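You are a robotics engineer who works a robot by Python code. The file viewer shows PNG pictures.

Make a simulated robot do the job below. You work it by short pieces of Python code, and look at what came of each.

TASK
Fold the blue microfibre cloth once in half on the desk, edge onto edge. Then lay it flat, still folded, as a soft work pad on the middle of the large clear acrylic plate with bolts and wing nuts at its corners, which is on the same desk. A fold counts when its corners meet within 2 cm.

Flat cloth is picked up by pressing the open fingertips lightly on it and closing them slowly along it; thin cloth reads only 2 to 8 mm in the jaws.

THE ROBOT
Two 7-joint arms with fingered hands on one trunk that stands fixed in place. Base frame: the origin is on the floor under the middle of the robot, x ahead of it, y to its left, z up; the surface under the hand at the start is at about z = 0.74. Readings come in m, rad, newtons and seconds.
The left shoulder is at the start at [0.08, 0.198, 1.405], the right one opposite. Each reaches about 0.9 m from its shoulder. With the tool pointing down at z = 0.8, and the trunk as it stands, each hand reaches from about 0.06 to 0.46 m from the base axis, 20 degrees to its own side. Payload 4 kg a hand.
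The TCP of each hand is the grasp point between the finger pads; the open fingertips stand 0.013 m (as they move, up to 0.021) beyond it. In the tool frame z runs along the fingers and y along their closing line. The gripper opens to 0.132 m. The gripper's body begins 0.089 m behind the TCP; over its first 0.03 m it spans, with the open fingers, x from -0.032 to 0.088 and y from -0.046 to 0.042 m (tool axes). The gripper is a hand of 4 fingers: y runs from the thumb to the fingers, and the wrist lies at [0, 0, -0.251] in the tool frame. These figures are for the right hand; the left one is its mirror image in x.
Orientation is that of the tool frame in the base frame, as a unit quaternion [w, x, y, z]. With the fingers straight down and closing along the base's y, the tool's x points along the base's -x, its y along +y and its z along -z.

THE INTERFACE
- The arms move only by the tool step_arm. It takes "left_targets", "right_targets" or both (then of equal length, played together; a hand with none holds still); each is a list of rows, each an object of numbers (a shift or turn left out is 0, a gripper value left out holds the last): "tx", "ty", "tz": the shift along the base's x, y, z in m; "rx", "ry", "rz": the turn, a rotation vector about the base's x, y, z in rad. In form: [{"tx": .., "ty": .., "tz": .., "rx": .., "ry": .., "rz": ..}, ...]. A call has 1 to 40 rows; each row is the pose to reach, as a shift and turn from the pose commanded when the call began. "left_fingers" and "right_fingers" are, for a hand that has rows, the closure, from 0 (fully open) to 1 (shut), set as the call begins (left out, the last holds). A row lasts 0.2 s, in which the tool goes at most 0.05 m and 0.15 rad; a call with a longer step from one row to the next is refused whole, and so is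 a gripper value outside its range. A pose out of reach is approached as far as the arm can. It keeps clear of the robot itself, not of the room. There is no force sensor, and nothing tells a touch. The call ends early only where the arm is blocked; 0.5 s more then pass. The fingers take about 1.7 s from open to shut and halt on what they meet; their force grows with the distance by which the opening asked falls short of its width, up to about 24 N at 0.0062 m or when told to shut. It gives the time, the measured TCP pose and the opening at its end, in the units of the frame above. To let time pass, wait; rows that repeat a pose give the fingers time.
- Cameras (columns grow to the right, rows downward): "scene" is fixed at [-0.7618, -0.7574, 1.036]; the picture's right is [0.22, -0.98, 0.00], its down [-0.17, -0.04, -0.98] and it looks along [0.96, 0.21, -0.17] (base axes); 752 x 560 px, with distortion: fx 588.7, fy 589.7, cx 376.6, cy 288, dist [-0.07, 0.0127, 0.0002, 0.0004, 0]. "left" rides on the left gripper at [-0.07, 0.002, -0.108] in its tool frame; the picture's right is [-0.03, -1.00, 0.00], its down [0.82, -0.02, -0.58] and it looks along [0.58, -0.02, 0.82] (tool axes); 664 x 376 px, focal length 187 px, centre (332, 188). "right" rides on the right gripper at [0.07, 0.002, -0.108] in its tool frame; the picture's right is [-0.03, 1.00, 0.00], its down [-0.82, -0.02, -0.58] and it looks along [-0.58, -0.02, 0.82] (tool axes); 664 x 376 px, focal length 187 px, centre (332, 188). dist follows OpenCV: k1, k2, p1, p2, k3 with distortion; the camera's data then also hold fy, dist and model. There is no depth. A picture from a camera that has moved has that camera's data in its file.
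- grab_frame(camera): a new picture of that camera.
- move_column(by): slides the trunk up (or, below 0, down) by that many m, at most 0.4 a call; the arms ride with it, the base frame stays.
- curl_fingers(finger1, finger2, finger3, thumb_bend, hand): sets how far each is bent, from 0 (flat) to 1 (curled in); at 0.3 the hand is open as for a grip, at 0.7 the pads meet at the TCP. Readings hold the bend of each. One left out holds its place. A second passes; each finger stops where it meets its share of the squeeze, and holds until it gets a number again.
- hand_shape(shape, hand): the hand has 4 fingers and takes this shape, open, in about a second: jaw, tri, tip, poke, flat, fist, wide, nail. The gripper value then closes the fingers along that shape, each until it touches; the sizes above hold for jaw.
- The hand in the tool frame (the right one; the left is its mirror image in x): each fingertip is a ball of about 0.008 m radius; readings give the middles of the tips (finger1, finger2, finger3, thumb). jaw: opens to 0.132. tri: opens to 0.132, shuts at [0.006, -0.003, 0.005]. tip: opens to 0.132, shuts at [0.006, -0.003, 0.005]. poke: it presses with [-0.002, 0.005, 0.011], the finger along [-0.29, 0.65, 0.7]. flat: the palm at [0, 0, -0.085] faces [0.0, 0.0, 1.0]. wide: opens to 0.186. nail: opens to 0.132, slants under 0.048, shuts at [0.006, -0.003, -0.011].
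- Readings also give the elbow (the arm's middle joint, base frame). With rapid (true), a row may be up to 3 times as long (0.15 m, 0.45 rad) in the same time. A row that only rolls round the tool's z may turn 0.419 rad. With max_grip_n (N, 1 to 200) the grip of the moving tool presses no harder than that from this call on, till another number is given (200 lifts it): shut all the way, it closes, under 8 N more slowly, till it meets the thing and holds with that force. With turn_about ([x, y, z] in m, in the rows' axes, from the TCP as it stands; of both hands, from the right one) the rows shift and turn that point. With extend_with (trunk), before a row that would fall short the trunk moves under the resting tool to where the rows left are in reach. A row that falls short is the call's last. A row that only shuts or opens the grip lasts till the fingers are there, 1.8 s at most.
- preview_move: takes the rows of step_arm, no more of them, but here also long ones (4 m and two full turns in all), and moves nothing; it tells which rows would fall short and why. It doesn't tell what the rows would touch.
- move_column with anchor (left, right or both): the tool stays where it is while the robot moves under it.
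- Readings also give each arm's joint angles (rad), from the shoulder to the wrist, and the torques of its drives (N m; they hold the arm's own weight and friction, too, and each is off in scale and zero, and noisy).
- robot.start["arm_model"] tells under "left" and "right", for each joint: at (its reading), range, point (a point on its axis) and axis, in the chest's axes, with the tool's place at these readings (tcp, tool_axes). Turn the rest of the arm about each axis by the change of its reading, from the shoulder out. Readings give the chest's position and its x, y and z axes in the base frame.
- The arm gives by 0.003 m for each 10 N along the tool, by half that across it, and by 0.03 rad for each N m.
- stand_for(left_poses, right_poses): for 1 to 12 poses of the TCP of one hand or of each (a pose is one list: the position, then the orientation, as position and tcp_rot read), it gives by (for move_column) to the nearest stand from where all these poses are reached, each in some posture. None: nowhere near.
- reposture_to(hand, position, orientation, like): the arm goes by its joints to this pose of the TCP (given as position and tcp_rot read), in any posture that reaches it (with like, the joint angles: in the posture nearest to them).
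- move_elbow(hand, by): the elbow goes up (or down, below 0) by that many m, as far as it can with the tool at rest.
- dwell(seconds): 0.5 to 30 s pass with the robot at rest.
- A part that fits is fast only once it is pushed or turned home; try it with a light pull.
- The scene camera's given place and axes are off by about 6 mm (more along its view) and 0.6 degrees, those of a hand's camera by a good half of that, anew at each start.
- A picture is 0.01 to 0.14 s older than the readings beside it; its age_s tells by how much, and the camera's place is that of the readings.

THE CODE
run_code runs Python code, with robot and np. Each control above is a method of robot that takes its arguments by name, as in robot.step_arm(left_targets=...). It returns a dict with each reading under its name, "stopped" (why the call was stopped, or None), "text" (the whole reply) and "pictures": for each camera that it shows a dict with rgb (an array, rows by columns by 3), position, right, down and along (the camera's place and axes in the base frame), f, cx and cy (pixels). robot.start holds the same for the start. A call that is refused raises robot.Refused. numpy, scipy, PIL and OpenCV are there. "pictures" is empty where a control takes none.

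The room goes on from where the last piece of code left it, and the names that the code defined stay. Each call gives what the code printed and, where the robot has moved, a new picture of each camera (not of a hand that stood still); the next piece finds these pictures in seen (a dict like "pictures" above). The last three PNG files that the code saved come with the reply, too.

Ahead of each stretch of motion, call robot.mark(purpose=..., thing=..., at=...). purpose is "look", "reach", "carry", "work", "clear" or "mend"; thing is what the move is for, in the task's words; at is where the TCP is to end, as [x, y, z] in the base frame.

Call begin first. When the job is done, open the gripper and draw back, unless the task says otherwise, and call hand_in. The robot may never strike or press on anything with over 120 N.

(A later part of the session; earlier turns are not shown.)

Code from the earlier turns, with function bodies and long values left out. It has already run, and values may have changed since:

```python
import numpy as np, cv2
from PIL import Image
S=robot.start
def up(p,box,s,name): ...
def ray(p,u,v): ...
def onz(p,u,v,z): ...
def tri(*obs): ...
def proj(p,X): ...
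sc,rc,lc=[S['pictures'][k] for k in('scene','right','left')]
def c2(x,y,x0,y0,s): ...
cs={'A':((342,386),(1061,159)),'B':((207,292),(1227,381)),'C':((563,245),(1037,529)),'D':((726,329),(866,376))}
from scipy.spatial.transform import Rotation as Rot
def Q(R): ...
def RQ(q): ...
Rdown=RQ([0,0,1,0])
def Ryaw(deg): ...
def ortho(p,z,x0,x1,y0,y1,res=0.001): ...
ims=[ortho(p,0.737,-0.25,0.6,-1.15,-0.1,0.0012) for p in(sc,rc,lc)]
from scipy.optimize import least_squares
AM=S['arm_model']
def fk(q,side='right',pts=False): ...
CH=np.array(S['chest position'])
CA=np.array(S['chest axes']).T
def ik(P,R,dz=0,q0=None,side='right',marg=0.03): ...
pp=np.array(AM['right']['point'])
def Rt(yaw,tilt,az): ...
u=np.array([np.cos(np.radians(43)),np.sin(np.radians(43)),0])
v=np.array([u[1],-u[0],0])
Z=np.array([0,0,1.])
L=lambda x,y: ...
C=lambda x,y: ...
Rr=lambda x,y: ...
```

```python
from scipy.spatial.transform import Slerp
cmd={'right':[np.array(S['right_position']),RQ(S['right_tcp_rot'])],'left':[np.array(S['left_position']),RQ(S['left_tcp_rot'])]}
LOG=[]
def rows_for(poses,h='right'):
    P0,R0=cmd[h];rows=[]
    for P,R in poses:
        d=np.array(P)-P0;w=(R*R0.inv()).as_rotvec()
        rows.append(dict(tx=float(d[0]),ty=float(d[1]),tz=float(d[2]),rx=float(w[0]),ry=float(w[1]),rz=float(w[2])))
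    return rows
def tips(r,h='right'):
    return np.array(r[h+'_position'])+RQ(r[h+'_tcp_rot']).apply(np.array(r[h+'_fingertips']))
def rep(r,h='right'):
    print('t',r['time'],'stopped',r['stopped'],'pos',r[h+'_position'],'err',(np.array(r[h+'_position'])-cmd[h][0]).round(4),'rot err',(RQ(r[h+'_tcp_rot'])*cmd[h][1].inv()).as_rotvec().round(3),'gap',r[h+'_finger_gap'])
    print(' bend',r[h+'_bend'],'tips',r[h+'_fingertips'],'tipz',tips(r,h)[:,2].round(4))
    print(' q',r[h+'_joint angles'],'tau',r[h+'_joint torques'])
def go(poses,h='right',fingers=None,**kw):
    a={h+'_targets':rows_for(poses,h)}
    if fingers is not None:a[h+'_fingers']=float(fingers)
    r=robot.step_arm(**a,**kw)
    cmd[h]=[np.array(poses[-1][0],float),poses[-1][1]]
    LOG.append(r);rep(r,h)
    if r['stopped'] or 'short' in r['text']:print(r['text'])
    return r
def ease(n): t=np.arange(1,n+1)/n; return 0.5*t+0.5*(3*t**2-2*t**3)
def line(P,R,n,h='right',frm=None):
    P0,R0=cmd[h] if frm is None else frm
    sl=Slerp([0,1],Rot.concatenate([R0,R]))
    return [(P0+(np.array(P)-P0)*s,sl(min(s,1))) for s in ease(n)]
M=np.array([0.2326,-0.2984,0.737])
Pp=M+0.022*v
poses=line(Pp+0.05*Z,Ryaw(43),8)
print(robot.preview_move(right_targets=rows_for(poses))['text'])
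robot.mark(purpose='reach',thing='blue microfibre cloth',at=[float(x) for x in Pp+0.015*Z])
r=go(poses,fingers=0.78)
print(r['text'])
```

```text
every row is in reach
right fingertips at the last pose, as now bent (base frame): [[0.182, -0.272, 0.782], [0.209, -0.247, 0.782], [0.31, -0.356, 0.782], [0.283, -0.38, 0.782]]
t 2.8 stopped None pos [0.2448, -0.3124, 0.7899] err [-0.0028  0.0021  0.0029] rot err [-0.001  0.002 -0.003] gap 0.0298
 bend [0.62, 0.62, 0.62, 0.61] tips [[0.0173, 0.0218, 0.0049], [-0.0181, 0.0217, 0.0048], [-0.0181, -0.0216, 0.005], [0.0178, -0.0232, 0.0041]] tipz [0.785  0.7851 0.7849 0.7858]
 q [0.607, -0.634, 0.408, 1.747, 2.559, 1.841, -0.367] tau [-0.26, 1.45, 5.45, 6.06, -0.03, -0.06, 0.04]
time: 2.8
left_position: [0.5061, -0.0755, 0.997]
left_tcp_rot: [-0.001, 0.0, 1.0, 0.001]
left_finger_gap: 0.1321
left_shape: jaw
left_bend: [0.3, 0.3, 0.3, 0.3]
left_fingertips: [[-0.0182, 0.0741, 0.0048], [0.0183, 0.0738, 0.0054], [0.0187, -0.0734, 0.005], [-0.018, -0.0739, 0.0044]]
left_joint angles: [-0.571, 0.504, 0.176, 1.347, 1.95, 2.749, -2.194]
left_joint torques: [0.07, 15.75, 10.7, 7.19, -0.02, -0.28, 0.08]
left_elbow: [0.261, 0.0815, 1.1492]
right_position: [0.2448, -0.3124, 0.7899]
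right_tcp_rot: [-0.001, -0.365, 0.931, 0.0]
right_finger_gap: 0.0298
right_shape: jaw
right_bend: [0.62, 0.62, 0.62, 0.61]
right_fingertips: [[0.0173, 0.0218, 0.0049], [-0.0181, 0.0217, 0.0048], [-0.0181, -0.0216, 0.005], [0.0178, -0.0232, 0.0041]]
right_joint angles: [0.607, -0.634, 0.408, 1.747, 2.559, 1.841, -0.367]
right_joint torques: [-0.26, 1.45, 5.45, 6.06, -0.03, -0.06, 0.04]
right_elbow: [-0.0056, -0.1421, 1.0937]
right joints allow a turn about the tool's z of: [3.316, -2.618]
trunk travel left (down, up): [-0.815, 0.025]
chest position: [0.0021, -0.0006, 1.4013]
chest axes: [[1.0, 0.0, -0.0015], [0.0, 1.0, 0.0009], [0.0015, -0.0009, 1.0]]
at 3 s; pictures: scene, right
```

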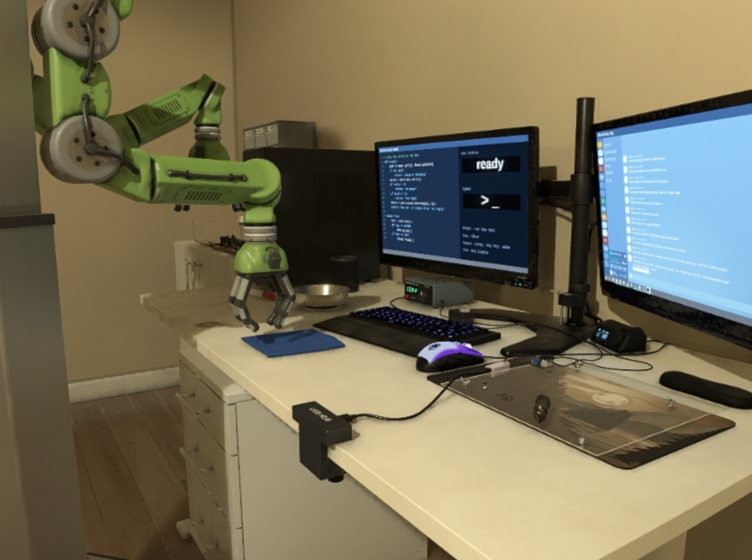

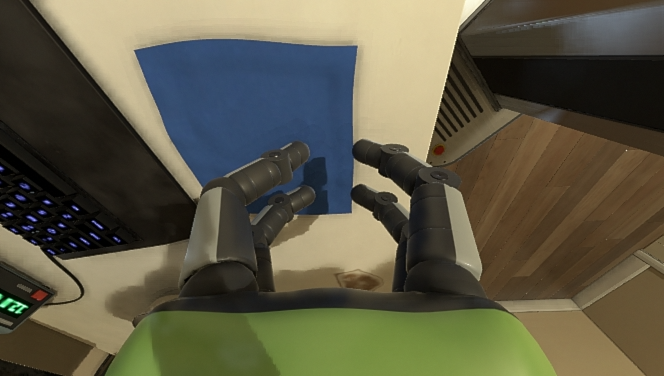

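```python
r1=seen['right'];s1=seen['scene']
up(r1,(110,20,430,240),4,'a.png');up(s1,(200,250,400,380),6,'b.png')
def mask(p):
    im=p['rgb'].astype(float);return (im[...,2]-im[...,0])/(im.sum(-1)+30)
ob={'A':(357.3,45.5),'B':(351,213.3),'D':(134,50)}
for k,a in ob.items():
    b=c2(*cs[k][1],0,0,3);c=c2(*cs[k][0],200,280,5)
    print(k,tri((r1,*a),(rc,*b)),tri((r1,*a),(sc,*c)),onz(r1,*a,0.738))
for t in tips(r): print(t,proj(r1,t),proj(s1,t))
```

```text
A (array([ 0.1765, -0.351 ,  0.7367]), [0.0011, 0.0011]) (array([ 0.176 , -0.3502,  0.7353]), [0.0002, 0.0002]) [ 0.1762 -0.3501  0.738 ]
B (array([ 0.2845, -0.2511,  0.7468]), [0.0006, 0.0006]) (array([ 0.292 , -0.2423,  0.7336]), [0.0009, 0.0009]) [ 0.2893 -0.2444  0.738 ]
D (array([ 0.2797, -0.4645,  0.737 ]), [0.0003, 0.0003]) (array([ 0.2797, -0.4638,  0.736 ]), [0.0012, 0.0012]) [ 0.2795 -0.4638  0.738 ]
[ 0.2173 -0.3082  0.785 ] [365.1989 153.938 ] [254.4918 322.9623]
[ 0.2433 -0.2842  0.7851] [361.5762 196.6041] [248.4781 319.1756]
[ 0.2727 -0.3159  0.7849] [305.1731 197.7062] [270.1669 316.7684]
[ 0.2475 -0.3415  0.7858] [296.6235 155.4992] [277.6089 319.8468]
at 3 s; pictures: a.png, b.png
```

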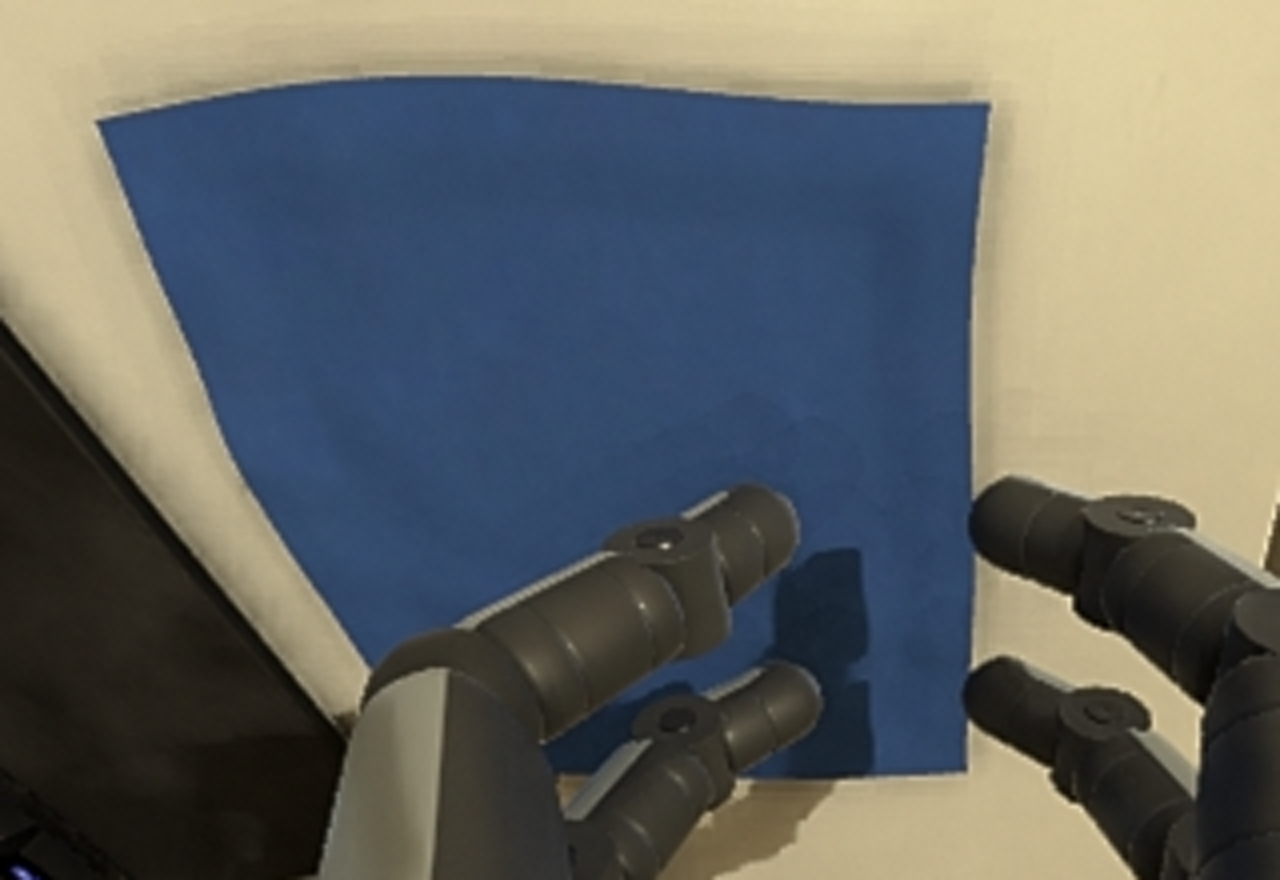

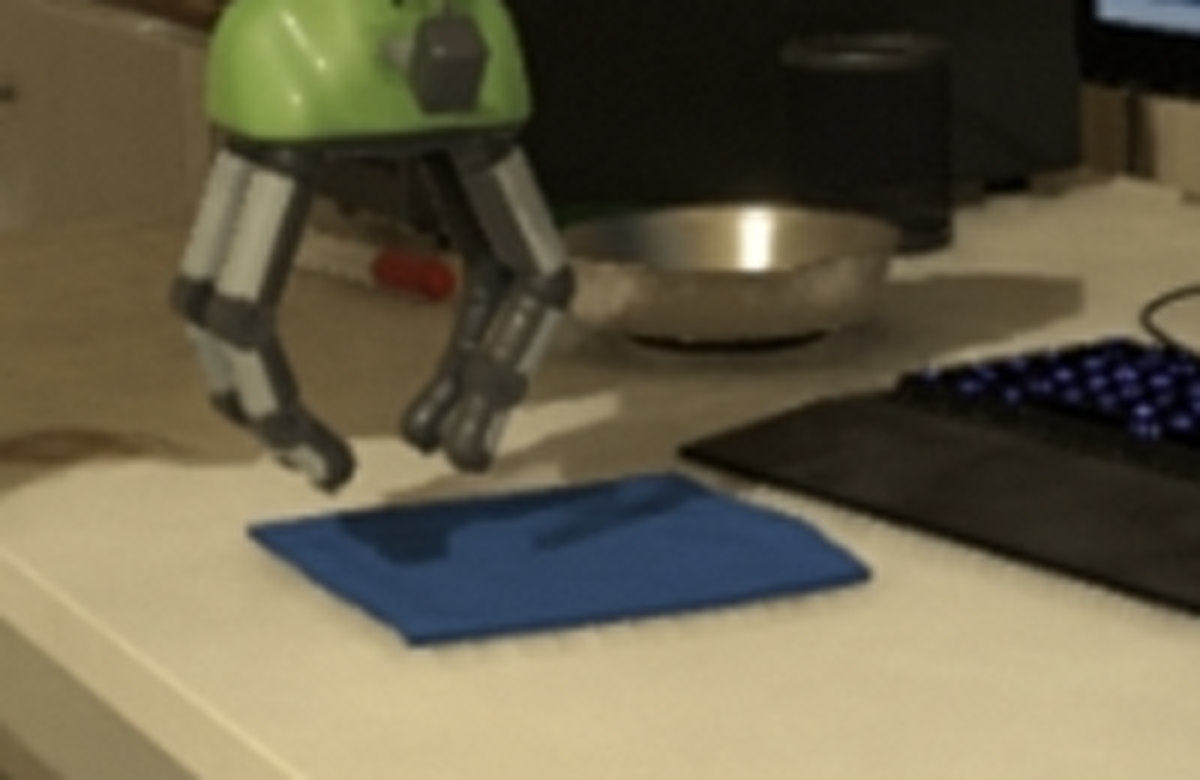

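```python
A0=np.array([0.1762,-0.3503,0.737])
def uv(P): d=np.array(P)-A0; return np.array([d@u,d@v,np.array(P)[...,2]]).T
def W(a,b,z): P=A0+a*u+b*v; P[2]=z; return P
def outline(p,z,thr=0.08,step=12):
    m=(mask(p)>thr).astype('u1');cn=max(cv2.findContours(m,0,1)[0],key=cv2.contourArea)[:,0]
    return np.array([uv(onz(p,x,y,z)) for x,y in cn[::step]])
o=outline(r1,0.737);print(o[:,:2].round(3).tolist())
o=outline({**rc,'rgb':np.where((np.arange(664)>280)[None,:,None]&(np.arange(376)<180)[:,None,None],rc['rgb'],0)},0.737,step=10);print(o[:,:2].round(3).tolist())
print(uv(r['right_position']))
```

```text
[[-0.006, 0.096], [-0.006, 0.104], [-0.006, 0.113], [-0.005, 0.121], [-0.005, 0.13], [-0.004, 0.139], [-0.002, 0.148], [0.001, 0.154], [0.008, 0.156], [0.015, 0.156], [0.023, 0.157], [0.032, 0.158], [0.041, 0.16], [0.051, 0.161], [0.062, 0.162], [0.073, 0.161], [0.085, 0.159], [0.099, 0.157], [0.111, 0.154], [0.102, 0.137], [0.097, 0.123], [0.09, 0.109], [0.084, 0.096], [0.077, 0.084], [0.074, 0.072], [0.068, 0.06], [0.066, 0.049], [0.074, 0.04], [0.086, 0.043], [0.095, 0.055], [0.108, 0.062], [0.114, 0.076], [0.122, 0.09], [0.134, 0.106], [0.147, 0.119], [0.15, 0.107], [0.134, 0.093], [0.124, 0.08], [0.12, 0.066], [0.114, 0.053], [0.119, 0.041], [0.135, 0.04], [0.146, 0.053], [0.154, 0.057], [0.154, 0.043], [0.153, 0.029], [0.153, 0.015], [0.152, 0.001], [0.135, 0.0], [0.119, 0.001], [0.104, 0.0], [0.09, 0.001], [0.078, -0.0], [0.066, 0.002], [0.056, 0.002], [0.046, 0.003], [0.037, 0.003], [0.028, 0.003], [0.02, 0.003], [0.012, 0.002], [0.005, 0.001], [0.0, 0.003], [0.0, 0.012], [-0.0, 0.02], [-0.0, 0.028], [-0.001, 0.036], [-0.002, 0.044], [-0.003, 0.053], [-0.004, 0.061], [-0.004, 0.069], [-0.005, 0.077], [-0.005, 0.085], [-0.006, 0.093]]
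[[0.0, 0.005], [-0.0, 0.023], [-0.001, 0.043], [-0.004, 0.063], [-0.005, 0.085], [-0.006, 0.107], [-0.005, 0.13], [-0.001, 0.151], [0.019, 0.156], [0.043, 0.159], [0.068, 0.16], [0.092, 0.157], [0.118, 0.154], [0.147, 0.152], [0.147, 0.124], [0.149, 0.099], [0.149, 0.075], [0.151, 0.052], [0.151, 0.03], [0.151, 0.008], [0.132, 0.002], [0.108, 0.003], [0.086, 0.003], [0.064, 0.004], [0.043, 0.005], [0.024, 0.006], [0.008, 0.004]]
[0.076  0.0191 0.7899]
at 3 s; pictures: none, as the robot has not moved
```

```python
off=np.array(r['right_position'])-cmd['right'][0]
T=W(0.075,0.0245,0.7485)
robot.mark(purpose='reach',thing='blue microfibre cloth',at=[float(x) for x in T])
R43=Ryaw(43)
poses=[(W(0.075,0.023,0.775)-off,R43),(W(0.075,0.0245,0.762)-off,R43),(W(0.075,0.0245,0.754)-off,R43),(W(0.075,0.0245,0.7505)-off,R43),(T-off,R43)]
r=go(poses);print(uv(r['right_position']),r['chest position'])
```

```text
t 4.2 stopped None pos [0.2503, -0.3169, 0.755] err [-0.0003  0.0023  0.0094] rot err [-0.001 -0.003 -0.003] gap 0.0303
 bend [0.61, 0.61, 0.62, 0.61] tips [[0.0181, 0.0232, 0.0049], [-0.0176, 0.0233, 0.0055], [-0.0178, -0.0207, 0.0037], [0.0183, -0.0222, 0.0054]] tipz [0.75   0.7495 0.7514 0.7496]
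 q [0.618, -0.555, 0.34, 1.639, 2.62, 1.709, -0.316] tau [-0.04, -0.56, 0.41, 0.37, -0.01, -0.56, -0.03]
[0.077  0.0261 0.755 ] [-0.0008, 0.0006, 1.4014]
at 4 s; pictures: scene, right
```

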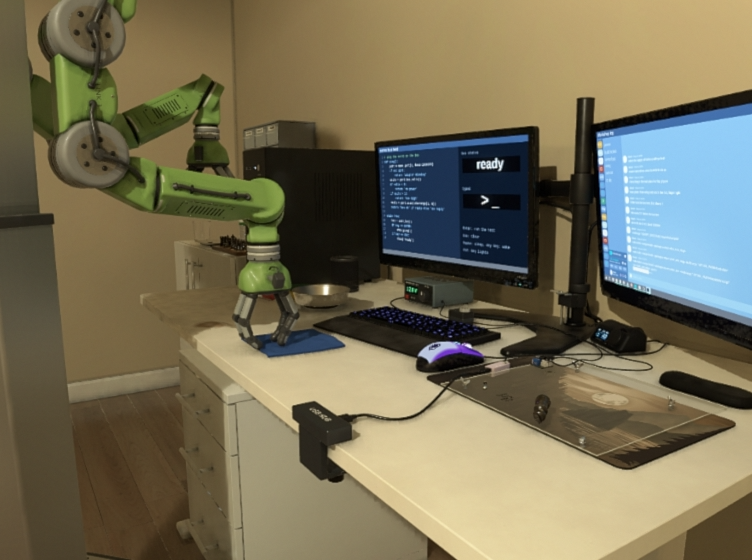

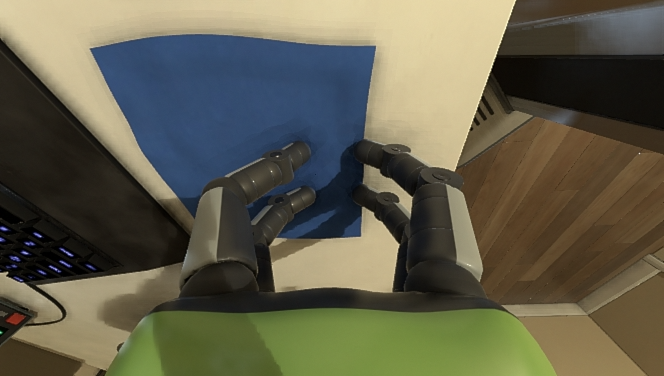

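```python
robot.mark(purpose='reach',thing='blue microfibre cloth',at=[0.2495,-0.316,0.756])
P=cmd['right'][0]+0.004*Z
r=go([(P,R43)]);print(uv(r['right_position']),r['chest position'])
r2=robot.grab_frame(camera='right')['pictures']['right']
up(r2,(260,110,430,250),7,'a.png')
```

```text
t 4.9 stopped None pos [0.2496, -0.3177, 0.7565] err [-0.001   0.0015  0.0069] rot err [ 0.003  0.003 -0.005] gap 0.0267
 bend [0.61, 0.61, 0.62, 0.62] tips [[0.0179, 0.0218, 0.0072], [-0.0179, 0.0221, 0.0062], [-0.0179, -0.0209, 0.0051], [0.0183, -0.0222, 0.0054]] tipz [0.7494 0.7504 0.7513 0.751 ]
 q [0.621, -0.557, 0.346, 1.642, 2.616, 1.721, -0.325] tau [0.62, 1.17, 2.45, 2.36, -0.48, -0.86, -0.09]
[0.0759 0.0262 0.7565] [0.0008, -0.0007, 1.4006]
at 5 s; pictures: scene, right, a.png
```

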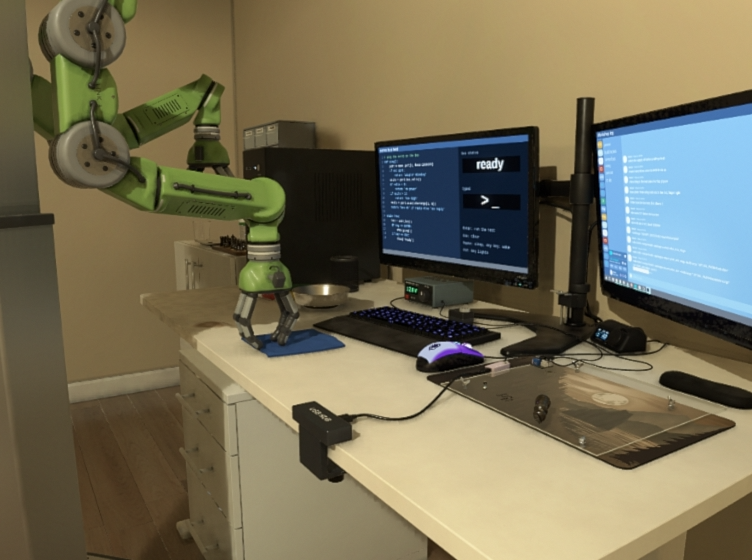

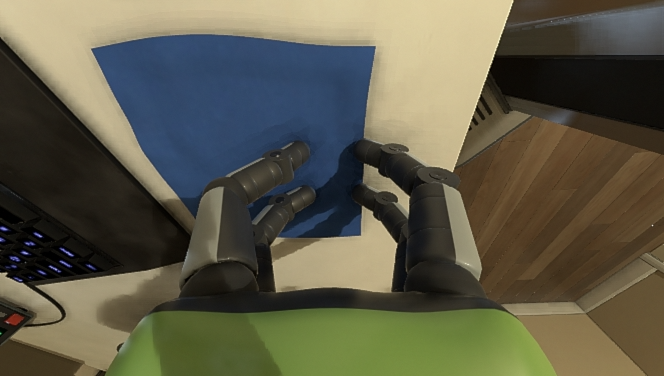

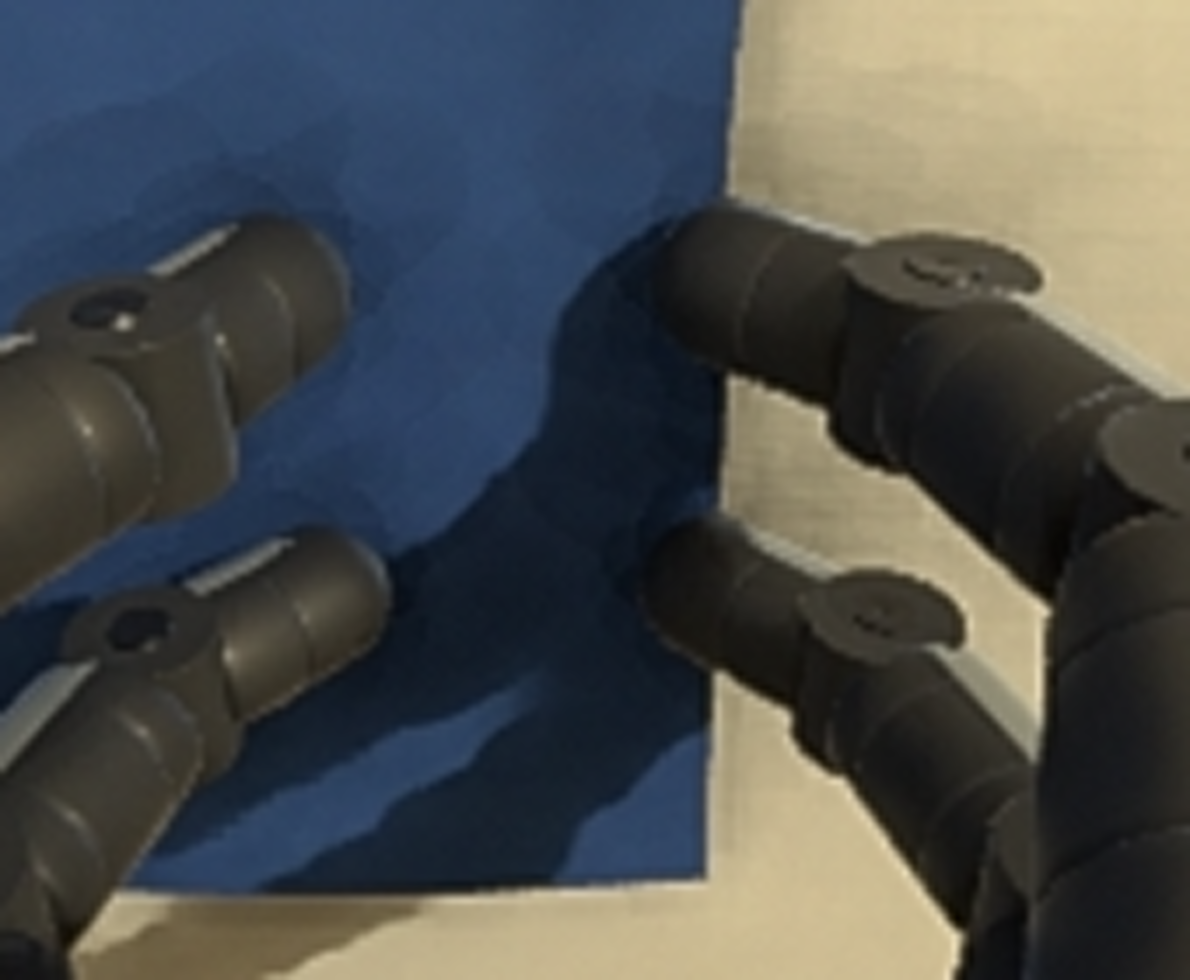

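```python
def views(box_s=(200,250,400,380),box_r=(110,20,470,260)):
    global s_,r_
    s_=robot.grab_frame(camera='scene')['pictures']['scene'];r_=robot.grab_frame(camera='right')['pictures']['right']
    up(r_,box_r,1300/(box_r[2]-box_r[0]),'a.png');up(s_,box_s,1200/(box_s[2]-box_s[0]),'b.png')
robot.mark(purpose='work',thing='blue microfibre cloth',at=[0.2495,-0.317,0.757])
P=cmd['right'][0]+0.0015*Z
r=go([(P,R43)]*5,fingers=1.0,max_grip_n=7);print(uv(r['right_position']))
views()
```

```text
t 6.4 stopped None pos [0.251, -0.3177, 0.7566] err [0.0004 0.0015 0.0055] rot err [-0.006 -0.002 -0.003] gap 0.0011
 bend [0.69, 0.68, 0.67, 0.7] tips [[0.0187, 0.0092, 0.0064], [-0.0183, 0.0122, 0.0056], [-0.0178, -0.0123, 0.0061], [0.0181, -0.0098, 0.006]] tipz [0.7502 0.7509 0.7505 0.7507]
 q [0.616, -0.562, 0.344, 1.649, 2.618, 1.71, -0.316] tau [-0.67, 0.55, 2.37, 2.91, 0.01, -0.19, 0.05]
[0.0769 0.0272 0.7566]
at 7 s; pictures: scene, right, a.png, b.png
```

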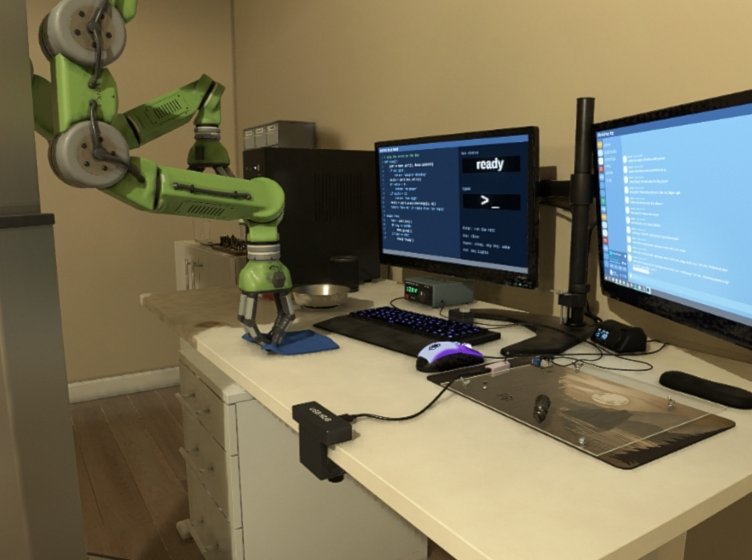

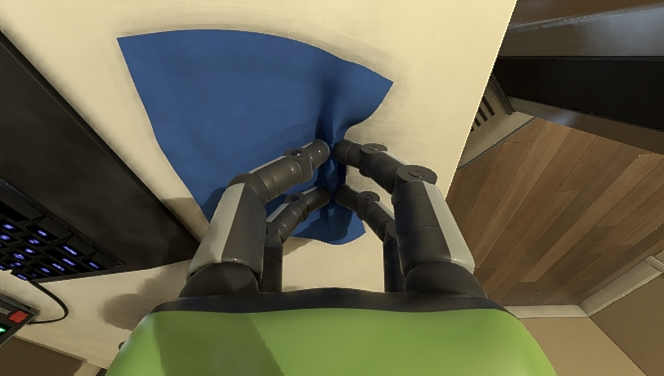

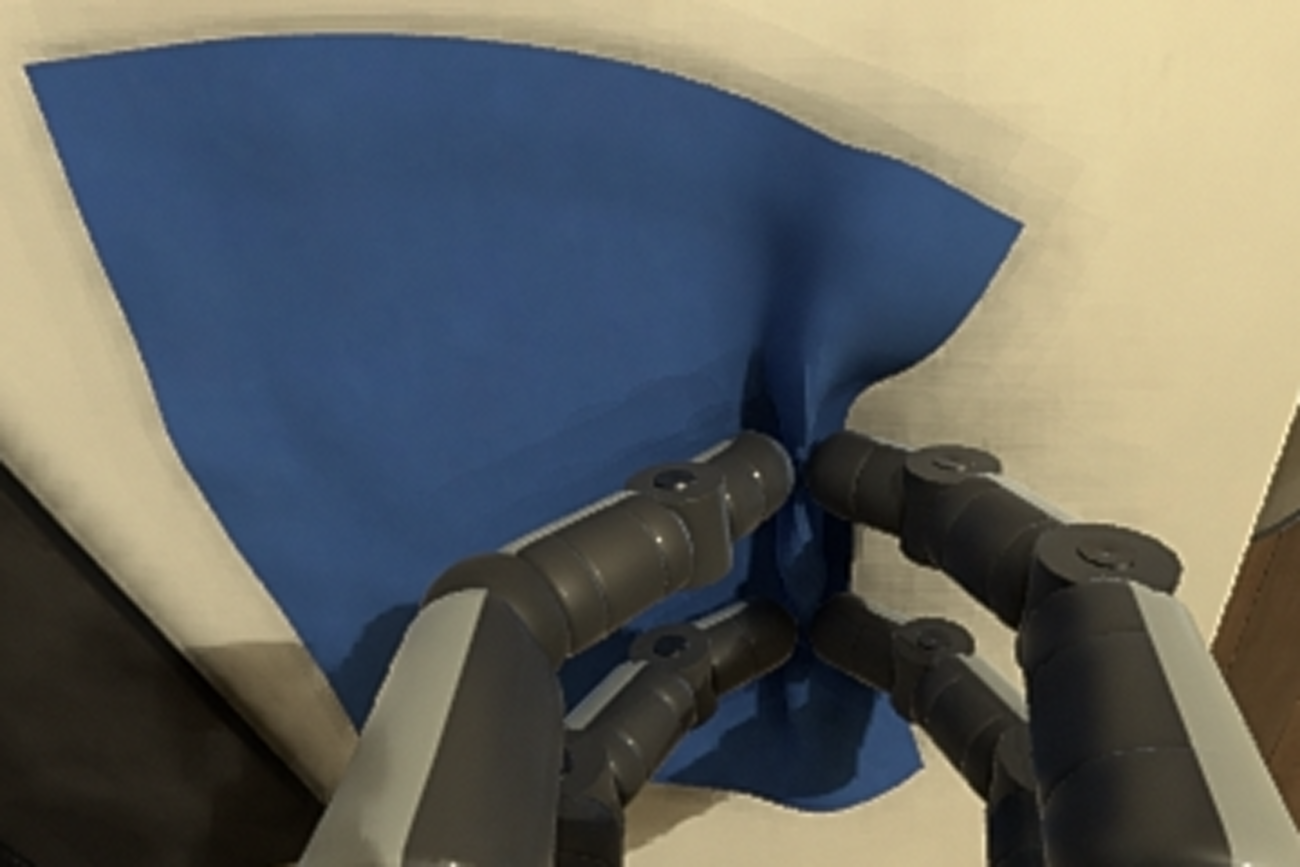

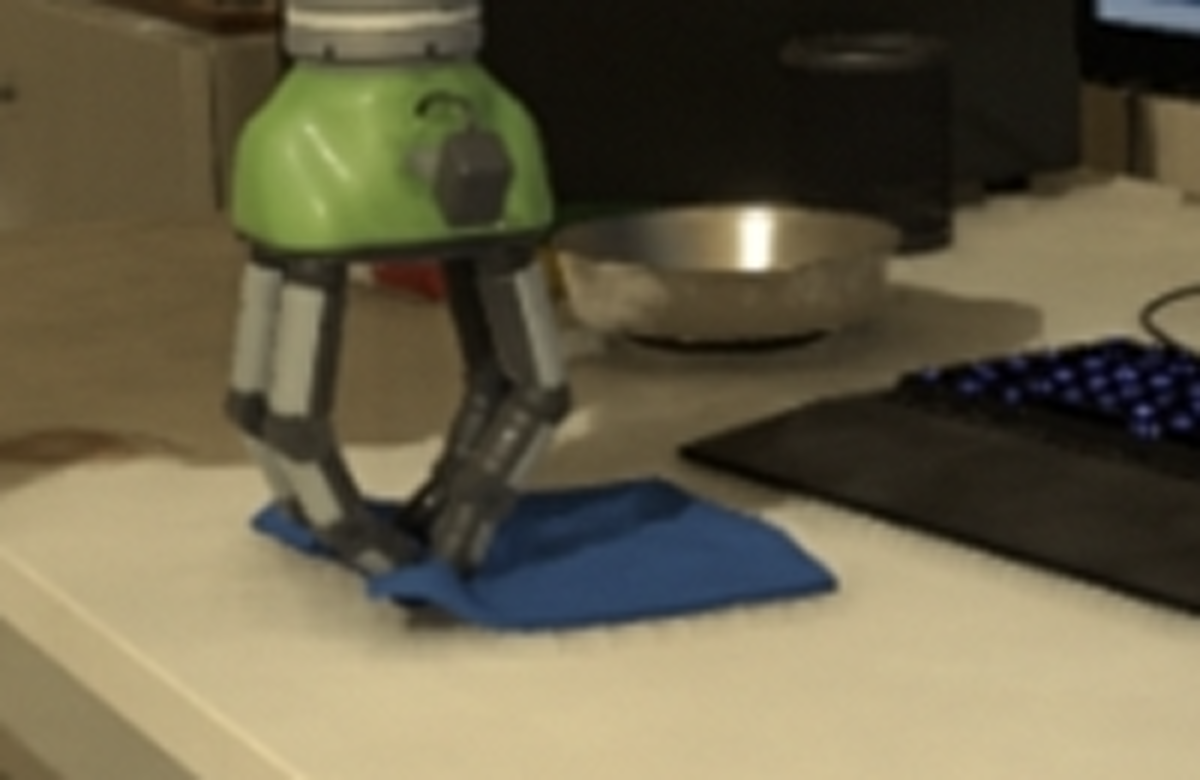

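```python
print(uv(onz(r_,117,38,0.738)))
off=np.array([-0.002,0.0018,0.0029])
robot.mark(purpose='work',thing='blue microfibre cloth',at=[float(x) for x in W(0.076,0.118,0.766)])
path=[(0.029,0.764),(0.034,0.774),(0.042,0.785),(0.051,0.795),(0.061,0.803),(0.072,0.807),(0.082,0.807)]
r=go([(W(0.076,a,z)-off,R43) for a,z in path]);print(uv(r['right_position']))
views()
```

```text
[-0.0061  0.1407  0.738 ]
t 8.6 stopped None pos [0.287, -0.361, 0.8064] err [-0.0027 -0.0008  0.0023] rot err [ 0.     0.    -0.001] gap 0.0006
 bend [0.69, 0.7, 0.69, 0.7] tips [[0.0184, 0.0089, 0.0053], [-0.0182, 0.0088, 0.0048], [-0.0179, -0.0089, 0.005], [0.0179, -0.0094, 0.0062]] tipz [0.8011 0.8016 0.8014 0.8002]
 q [0.67, -0.48, 0.463, 1.627, 2.501, 1.96, -0.489] tau [0.01, 3.4, 6.56, 6.5, 0.05, -0.12, 0.04]
[0.0737 0.0834 0.8064]
at 10 s; pictures: scene, right, a.png, b.png
```

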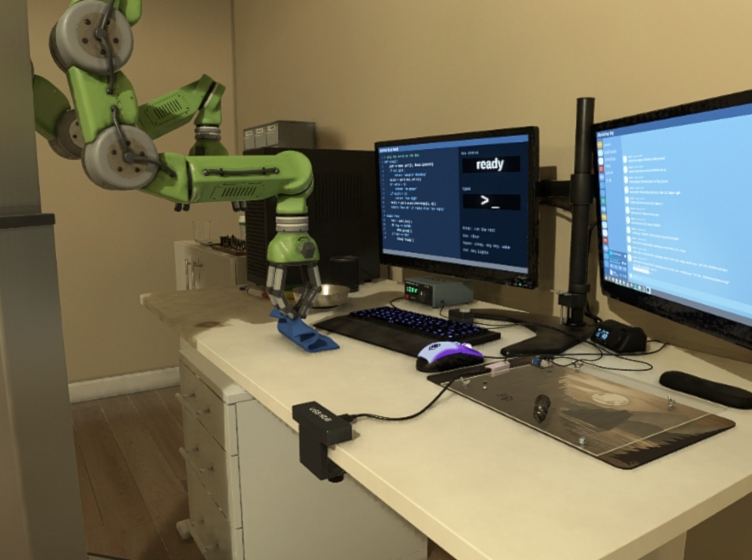

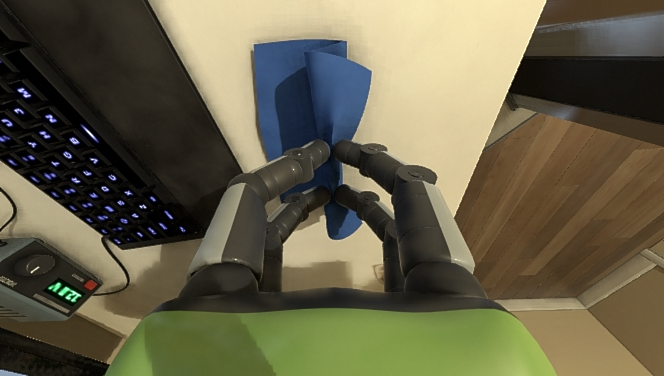

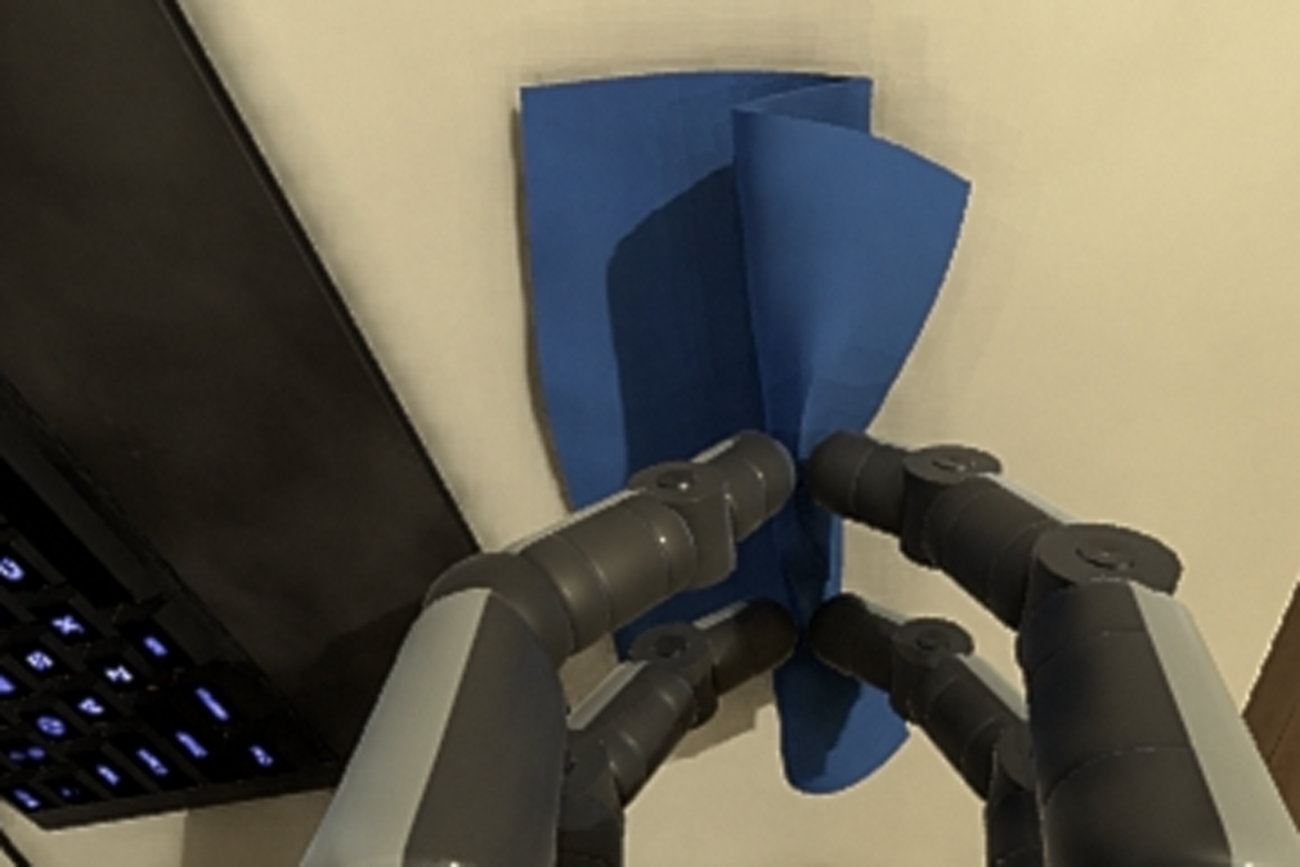

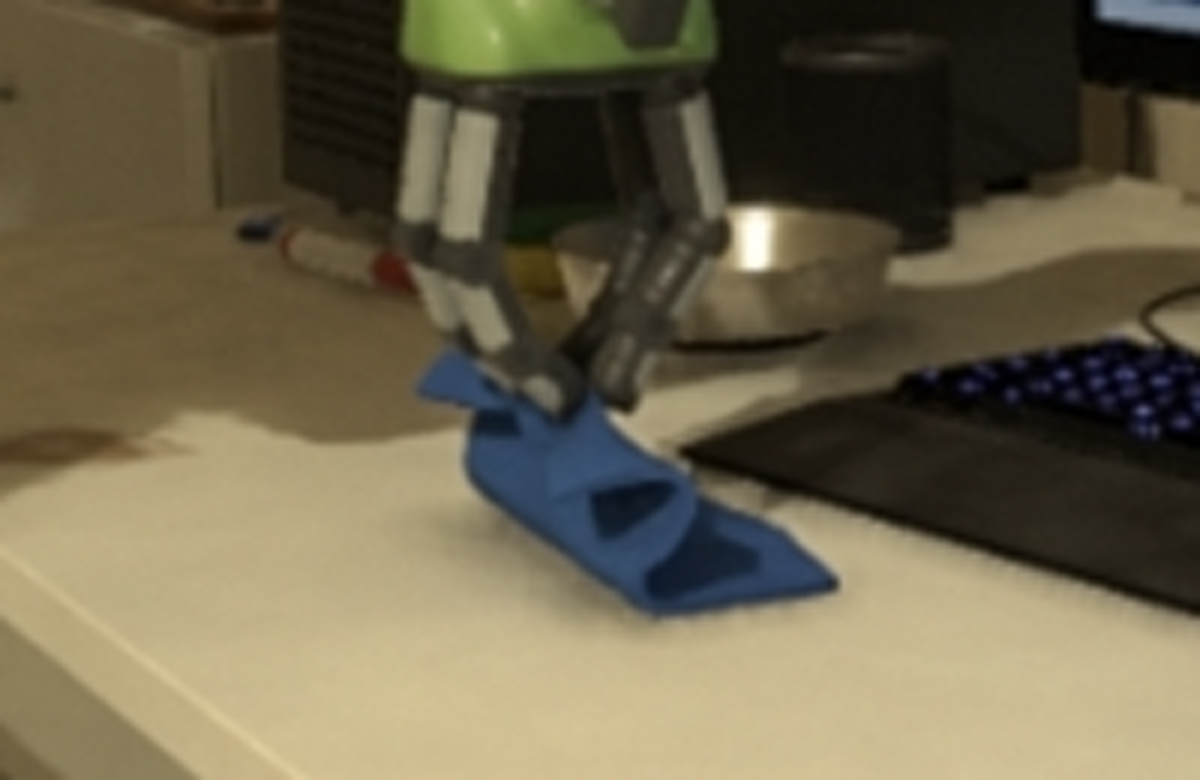

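```python
Ra=lambda x,y:c2(x,y,110,20,1300/360); Sb=lambda x,y:c2(x,y,200,250,6)
for n,a,b in (('A',(970,184),(553,495)),('crest',(735,112),(696,492)),('fold',(870,80),(645,590)),('D',(521,88),(838,585)),('B',(908,733),(417,388))):
    X,e=tri((r_,*Ra(*a)),(s_,*Sb(*b)));print(n,uv(X),e)
def Rl(th): return Rot.from_rotvec(-u*np.radians(th))*R43   # check sign
for th in(30,-30):print(th,Rl(th).apply([0,0,-1])@v)
q0=np.array(r['right_joint angles'])
for th in(-20,-30,-40,-50,-60):
    R=Rl(th)
    for dz in (0,-0.1):
        q,e=ik(W(0.076,0.115,0.775),R,dz,q0);print(th,dz,q.round(2),round(e,4),(CH+[0,0,dz]+fk(q,pts=True)[2][3]).round(2))
    print(robot.preview_move(right_targets=rows_for(line(W(0.076,0.115,0.775)-off,R,10)))['text'])
up(s_,(260,295,350,360),14,'b.png')
```

```text
A [0.0118 0.0513 0.7712] [0.0, 0.0]
crest [0.0001 0.0928 0.7694] [0.0006, 0.0006]
fold [-0.0058  0.07    0.7431] [0.0029, 0.0029]
D [-0.0055  0.1392  0.7349] [0.0003, 0.0003]
B [0.1408 0.0553 0.7792] [0.0002, 0.0002]
30 -0.5
-30 0.5
-20 0 [ 0.71 -0.02  0.34  1.12  2.38  2.23 -0.68] 0.0 [ 0.14 -0.25  1.09]
-20 -0.1 [ 0.71 -0.32  0.94  1.01  2.11  2.61 -0.95] 0.0 [ 0.14 -0.25  1.03]
every row is in reach
right fingertips at the last pose, as now bent (base frame): [[0.29, -0.388, 0.77], [0.317, -0.365, 0.77], [0.328, -0.376, 0.765], [0.302, -0.401, 0.764]]
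-30 0 [ 0.72  0.16  0.3   0.86  2.33  2.33 -0.76] 0.0 [ 0.18 -0.29  1.1 ]
-30 -0.1 [ 0.72 -0.18  1.03  0.63  2.07  2.67 -1.02] 0.0 [ 0.17 -0.28  1.06]
every row is in reach
right fingertips at the last pose, as now bent (base frame): [[0.29, -0.388, 0.772], [0.317, -0.365, 0.772], [0.327, -0.375, 0.764], [0.301, -0.399, 0.763]]
-40 0 [ 0.73  0.48  0.07  0.58  2.36  2.3  -0.76] 0.0 [ 0.23 -0.33  1.13]
-40 -0.1 [ 0.73  0.05  0.96  0.31  2.05  2.71 -1.06] 0.0 [ 0.21 -0.31  1.08]
every row is in reach
right fingertips at the last pose, as now bent (base frame): [[0.29, -0.388, 0.774], [0.317, -0.365, 0.774], [0.326, -0.374, 0.763], [0.299, -0.398, 0.762]]
-50 0 [ 0.73  0.81 -0.21  0.33  2.47  2.14 -0.67] 0.0176 [ 0.26 -0.36  1.17]
-50 -0.1 [ 0.73  0.36  0.67  0.14  2.02  2.76 -1.11] 0.0 [ 0.24 -0.35  1.09]
right hand would fall short: row 10 (row 10: the arm is stretched; short by 0.005 m and 0.087 rad; the last pose is in reach with the trunk moved by -0.05 m; with extend_with the robot looks for a place from which the rows are in reach)
right fingertips at the last pose, as now bent (base frame): [[0.29, -0.388, 0.775], [0.318, -0.365, 0.775], [0.325, -0.373, 0.762], [0.298, -0.397, 0.762]]
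-60 0 [ 0.74  0.8  -0.21  0.33  2.41  2.25 -0.74] 0.0448 [ 0.26 -0.36  1.17]
-60 -0.1 [ 0.74  0.91 -0.21  0.33  1.95  2.83 -1.19] 0.0032 [ 0.28 -0.38  1.1 ]
right hand would fall short: row 8, 9, 10 (row 8: the arm is stretched; short by 0.004 m and 0.07 rad; no clear posture reaches the last pose from here; it does with the tool turned by [-0.384, -0.349, 0.0] rad about the base axes; with extend_with the robot looks for a place from which the rows are in reach)
right fingertips at the last pose, as now bent (base frame): [[0.291, -0.389, 0.777], [0.318, -0.365, 0.777], [0.324, -0.372, 0.762], [0.297, -0.395, 0.762]]
at 18 s; pictures: scene, b.png
```

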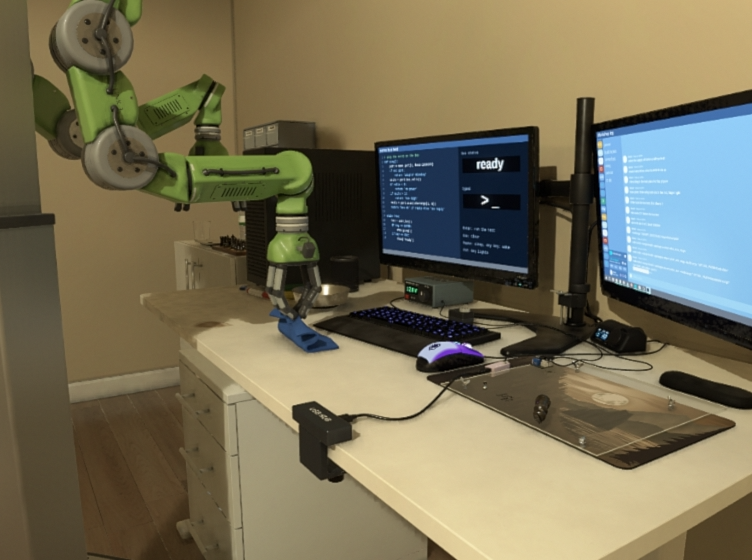

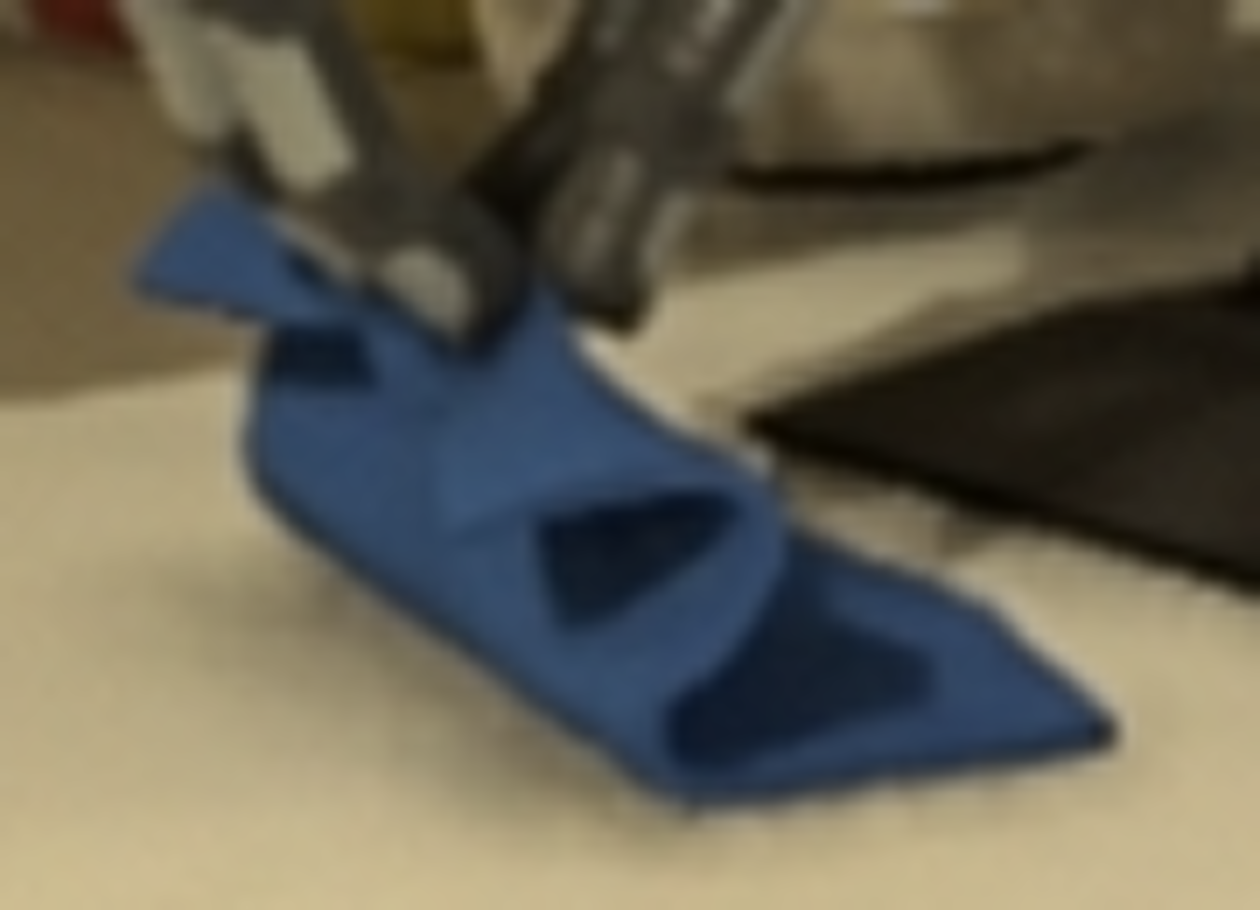

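```python
robot.mark(purpose='work',thing='blue microfibre cloth',at=[float(x) for x in W(0.075,0.11,0.771)])
path=[(0.088,0.804,-4),(0.094,0.799,-10),(0.100,0.792,-17),(0.104,0.785,-24),(0.107,0.779,-30),(0.109,0.774,-34),(0.110,0.771,-36)]
off=np.array([-0.0025,0.0,0.0023])
r=go([(W(0.074,a,z)-off,Rl(t)) for a,z,t in path]);print(uv(r['right_position']))
views(box_s=(250,280,380,370))
```

```text
t 20.5 stopped None pos [0.3048, -0.3805, 0.7693] err [-0.003  -0.0002  0.0006] rot err [ 0.002  0.003 -0.001] gap 0.0
 bend [0.69, 0.69, 0.7, 0.7] tips [[0.0177, 0.0098, 0.0059], [-0.0182, 0.0088, 0.0048], [-0.0179, -0.0084, 0.0046], [0.0183, -0.0087, 0.0062]] tipz [0.7703 0.7706 0.7606 0.7592]
 q [0.728, 0.265, 0.265, 0.695, 2.328, 2.346, -0.78] tau [0.26, 11.81, 8.46, 5.25, 0.12, 0.23, 0.05]
[0.0735 0.1098 0.7693]
at 22 s; pictures: scene, right, a.png, b.png
```

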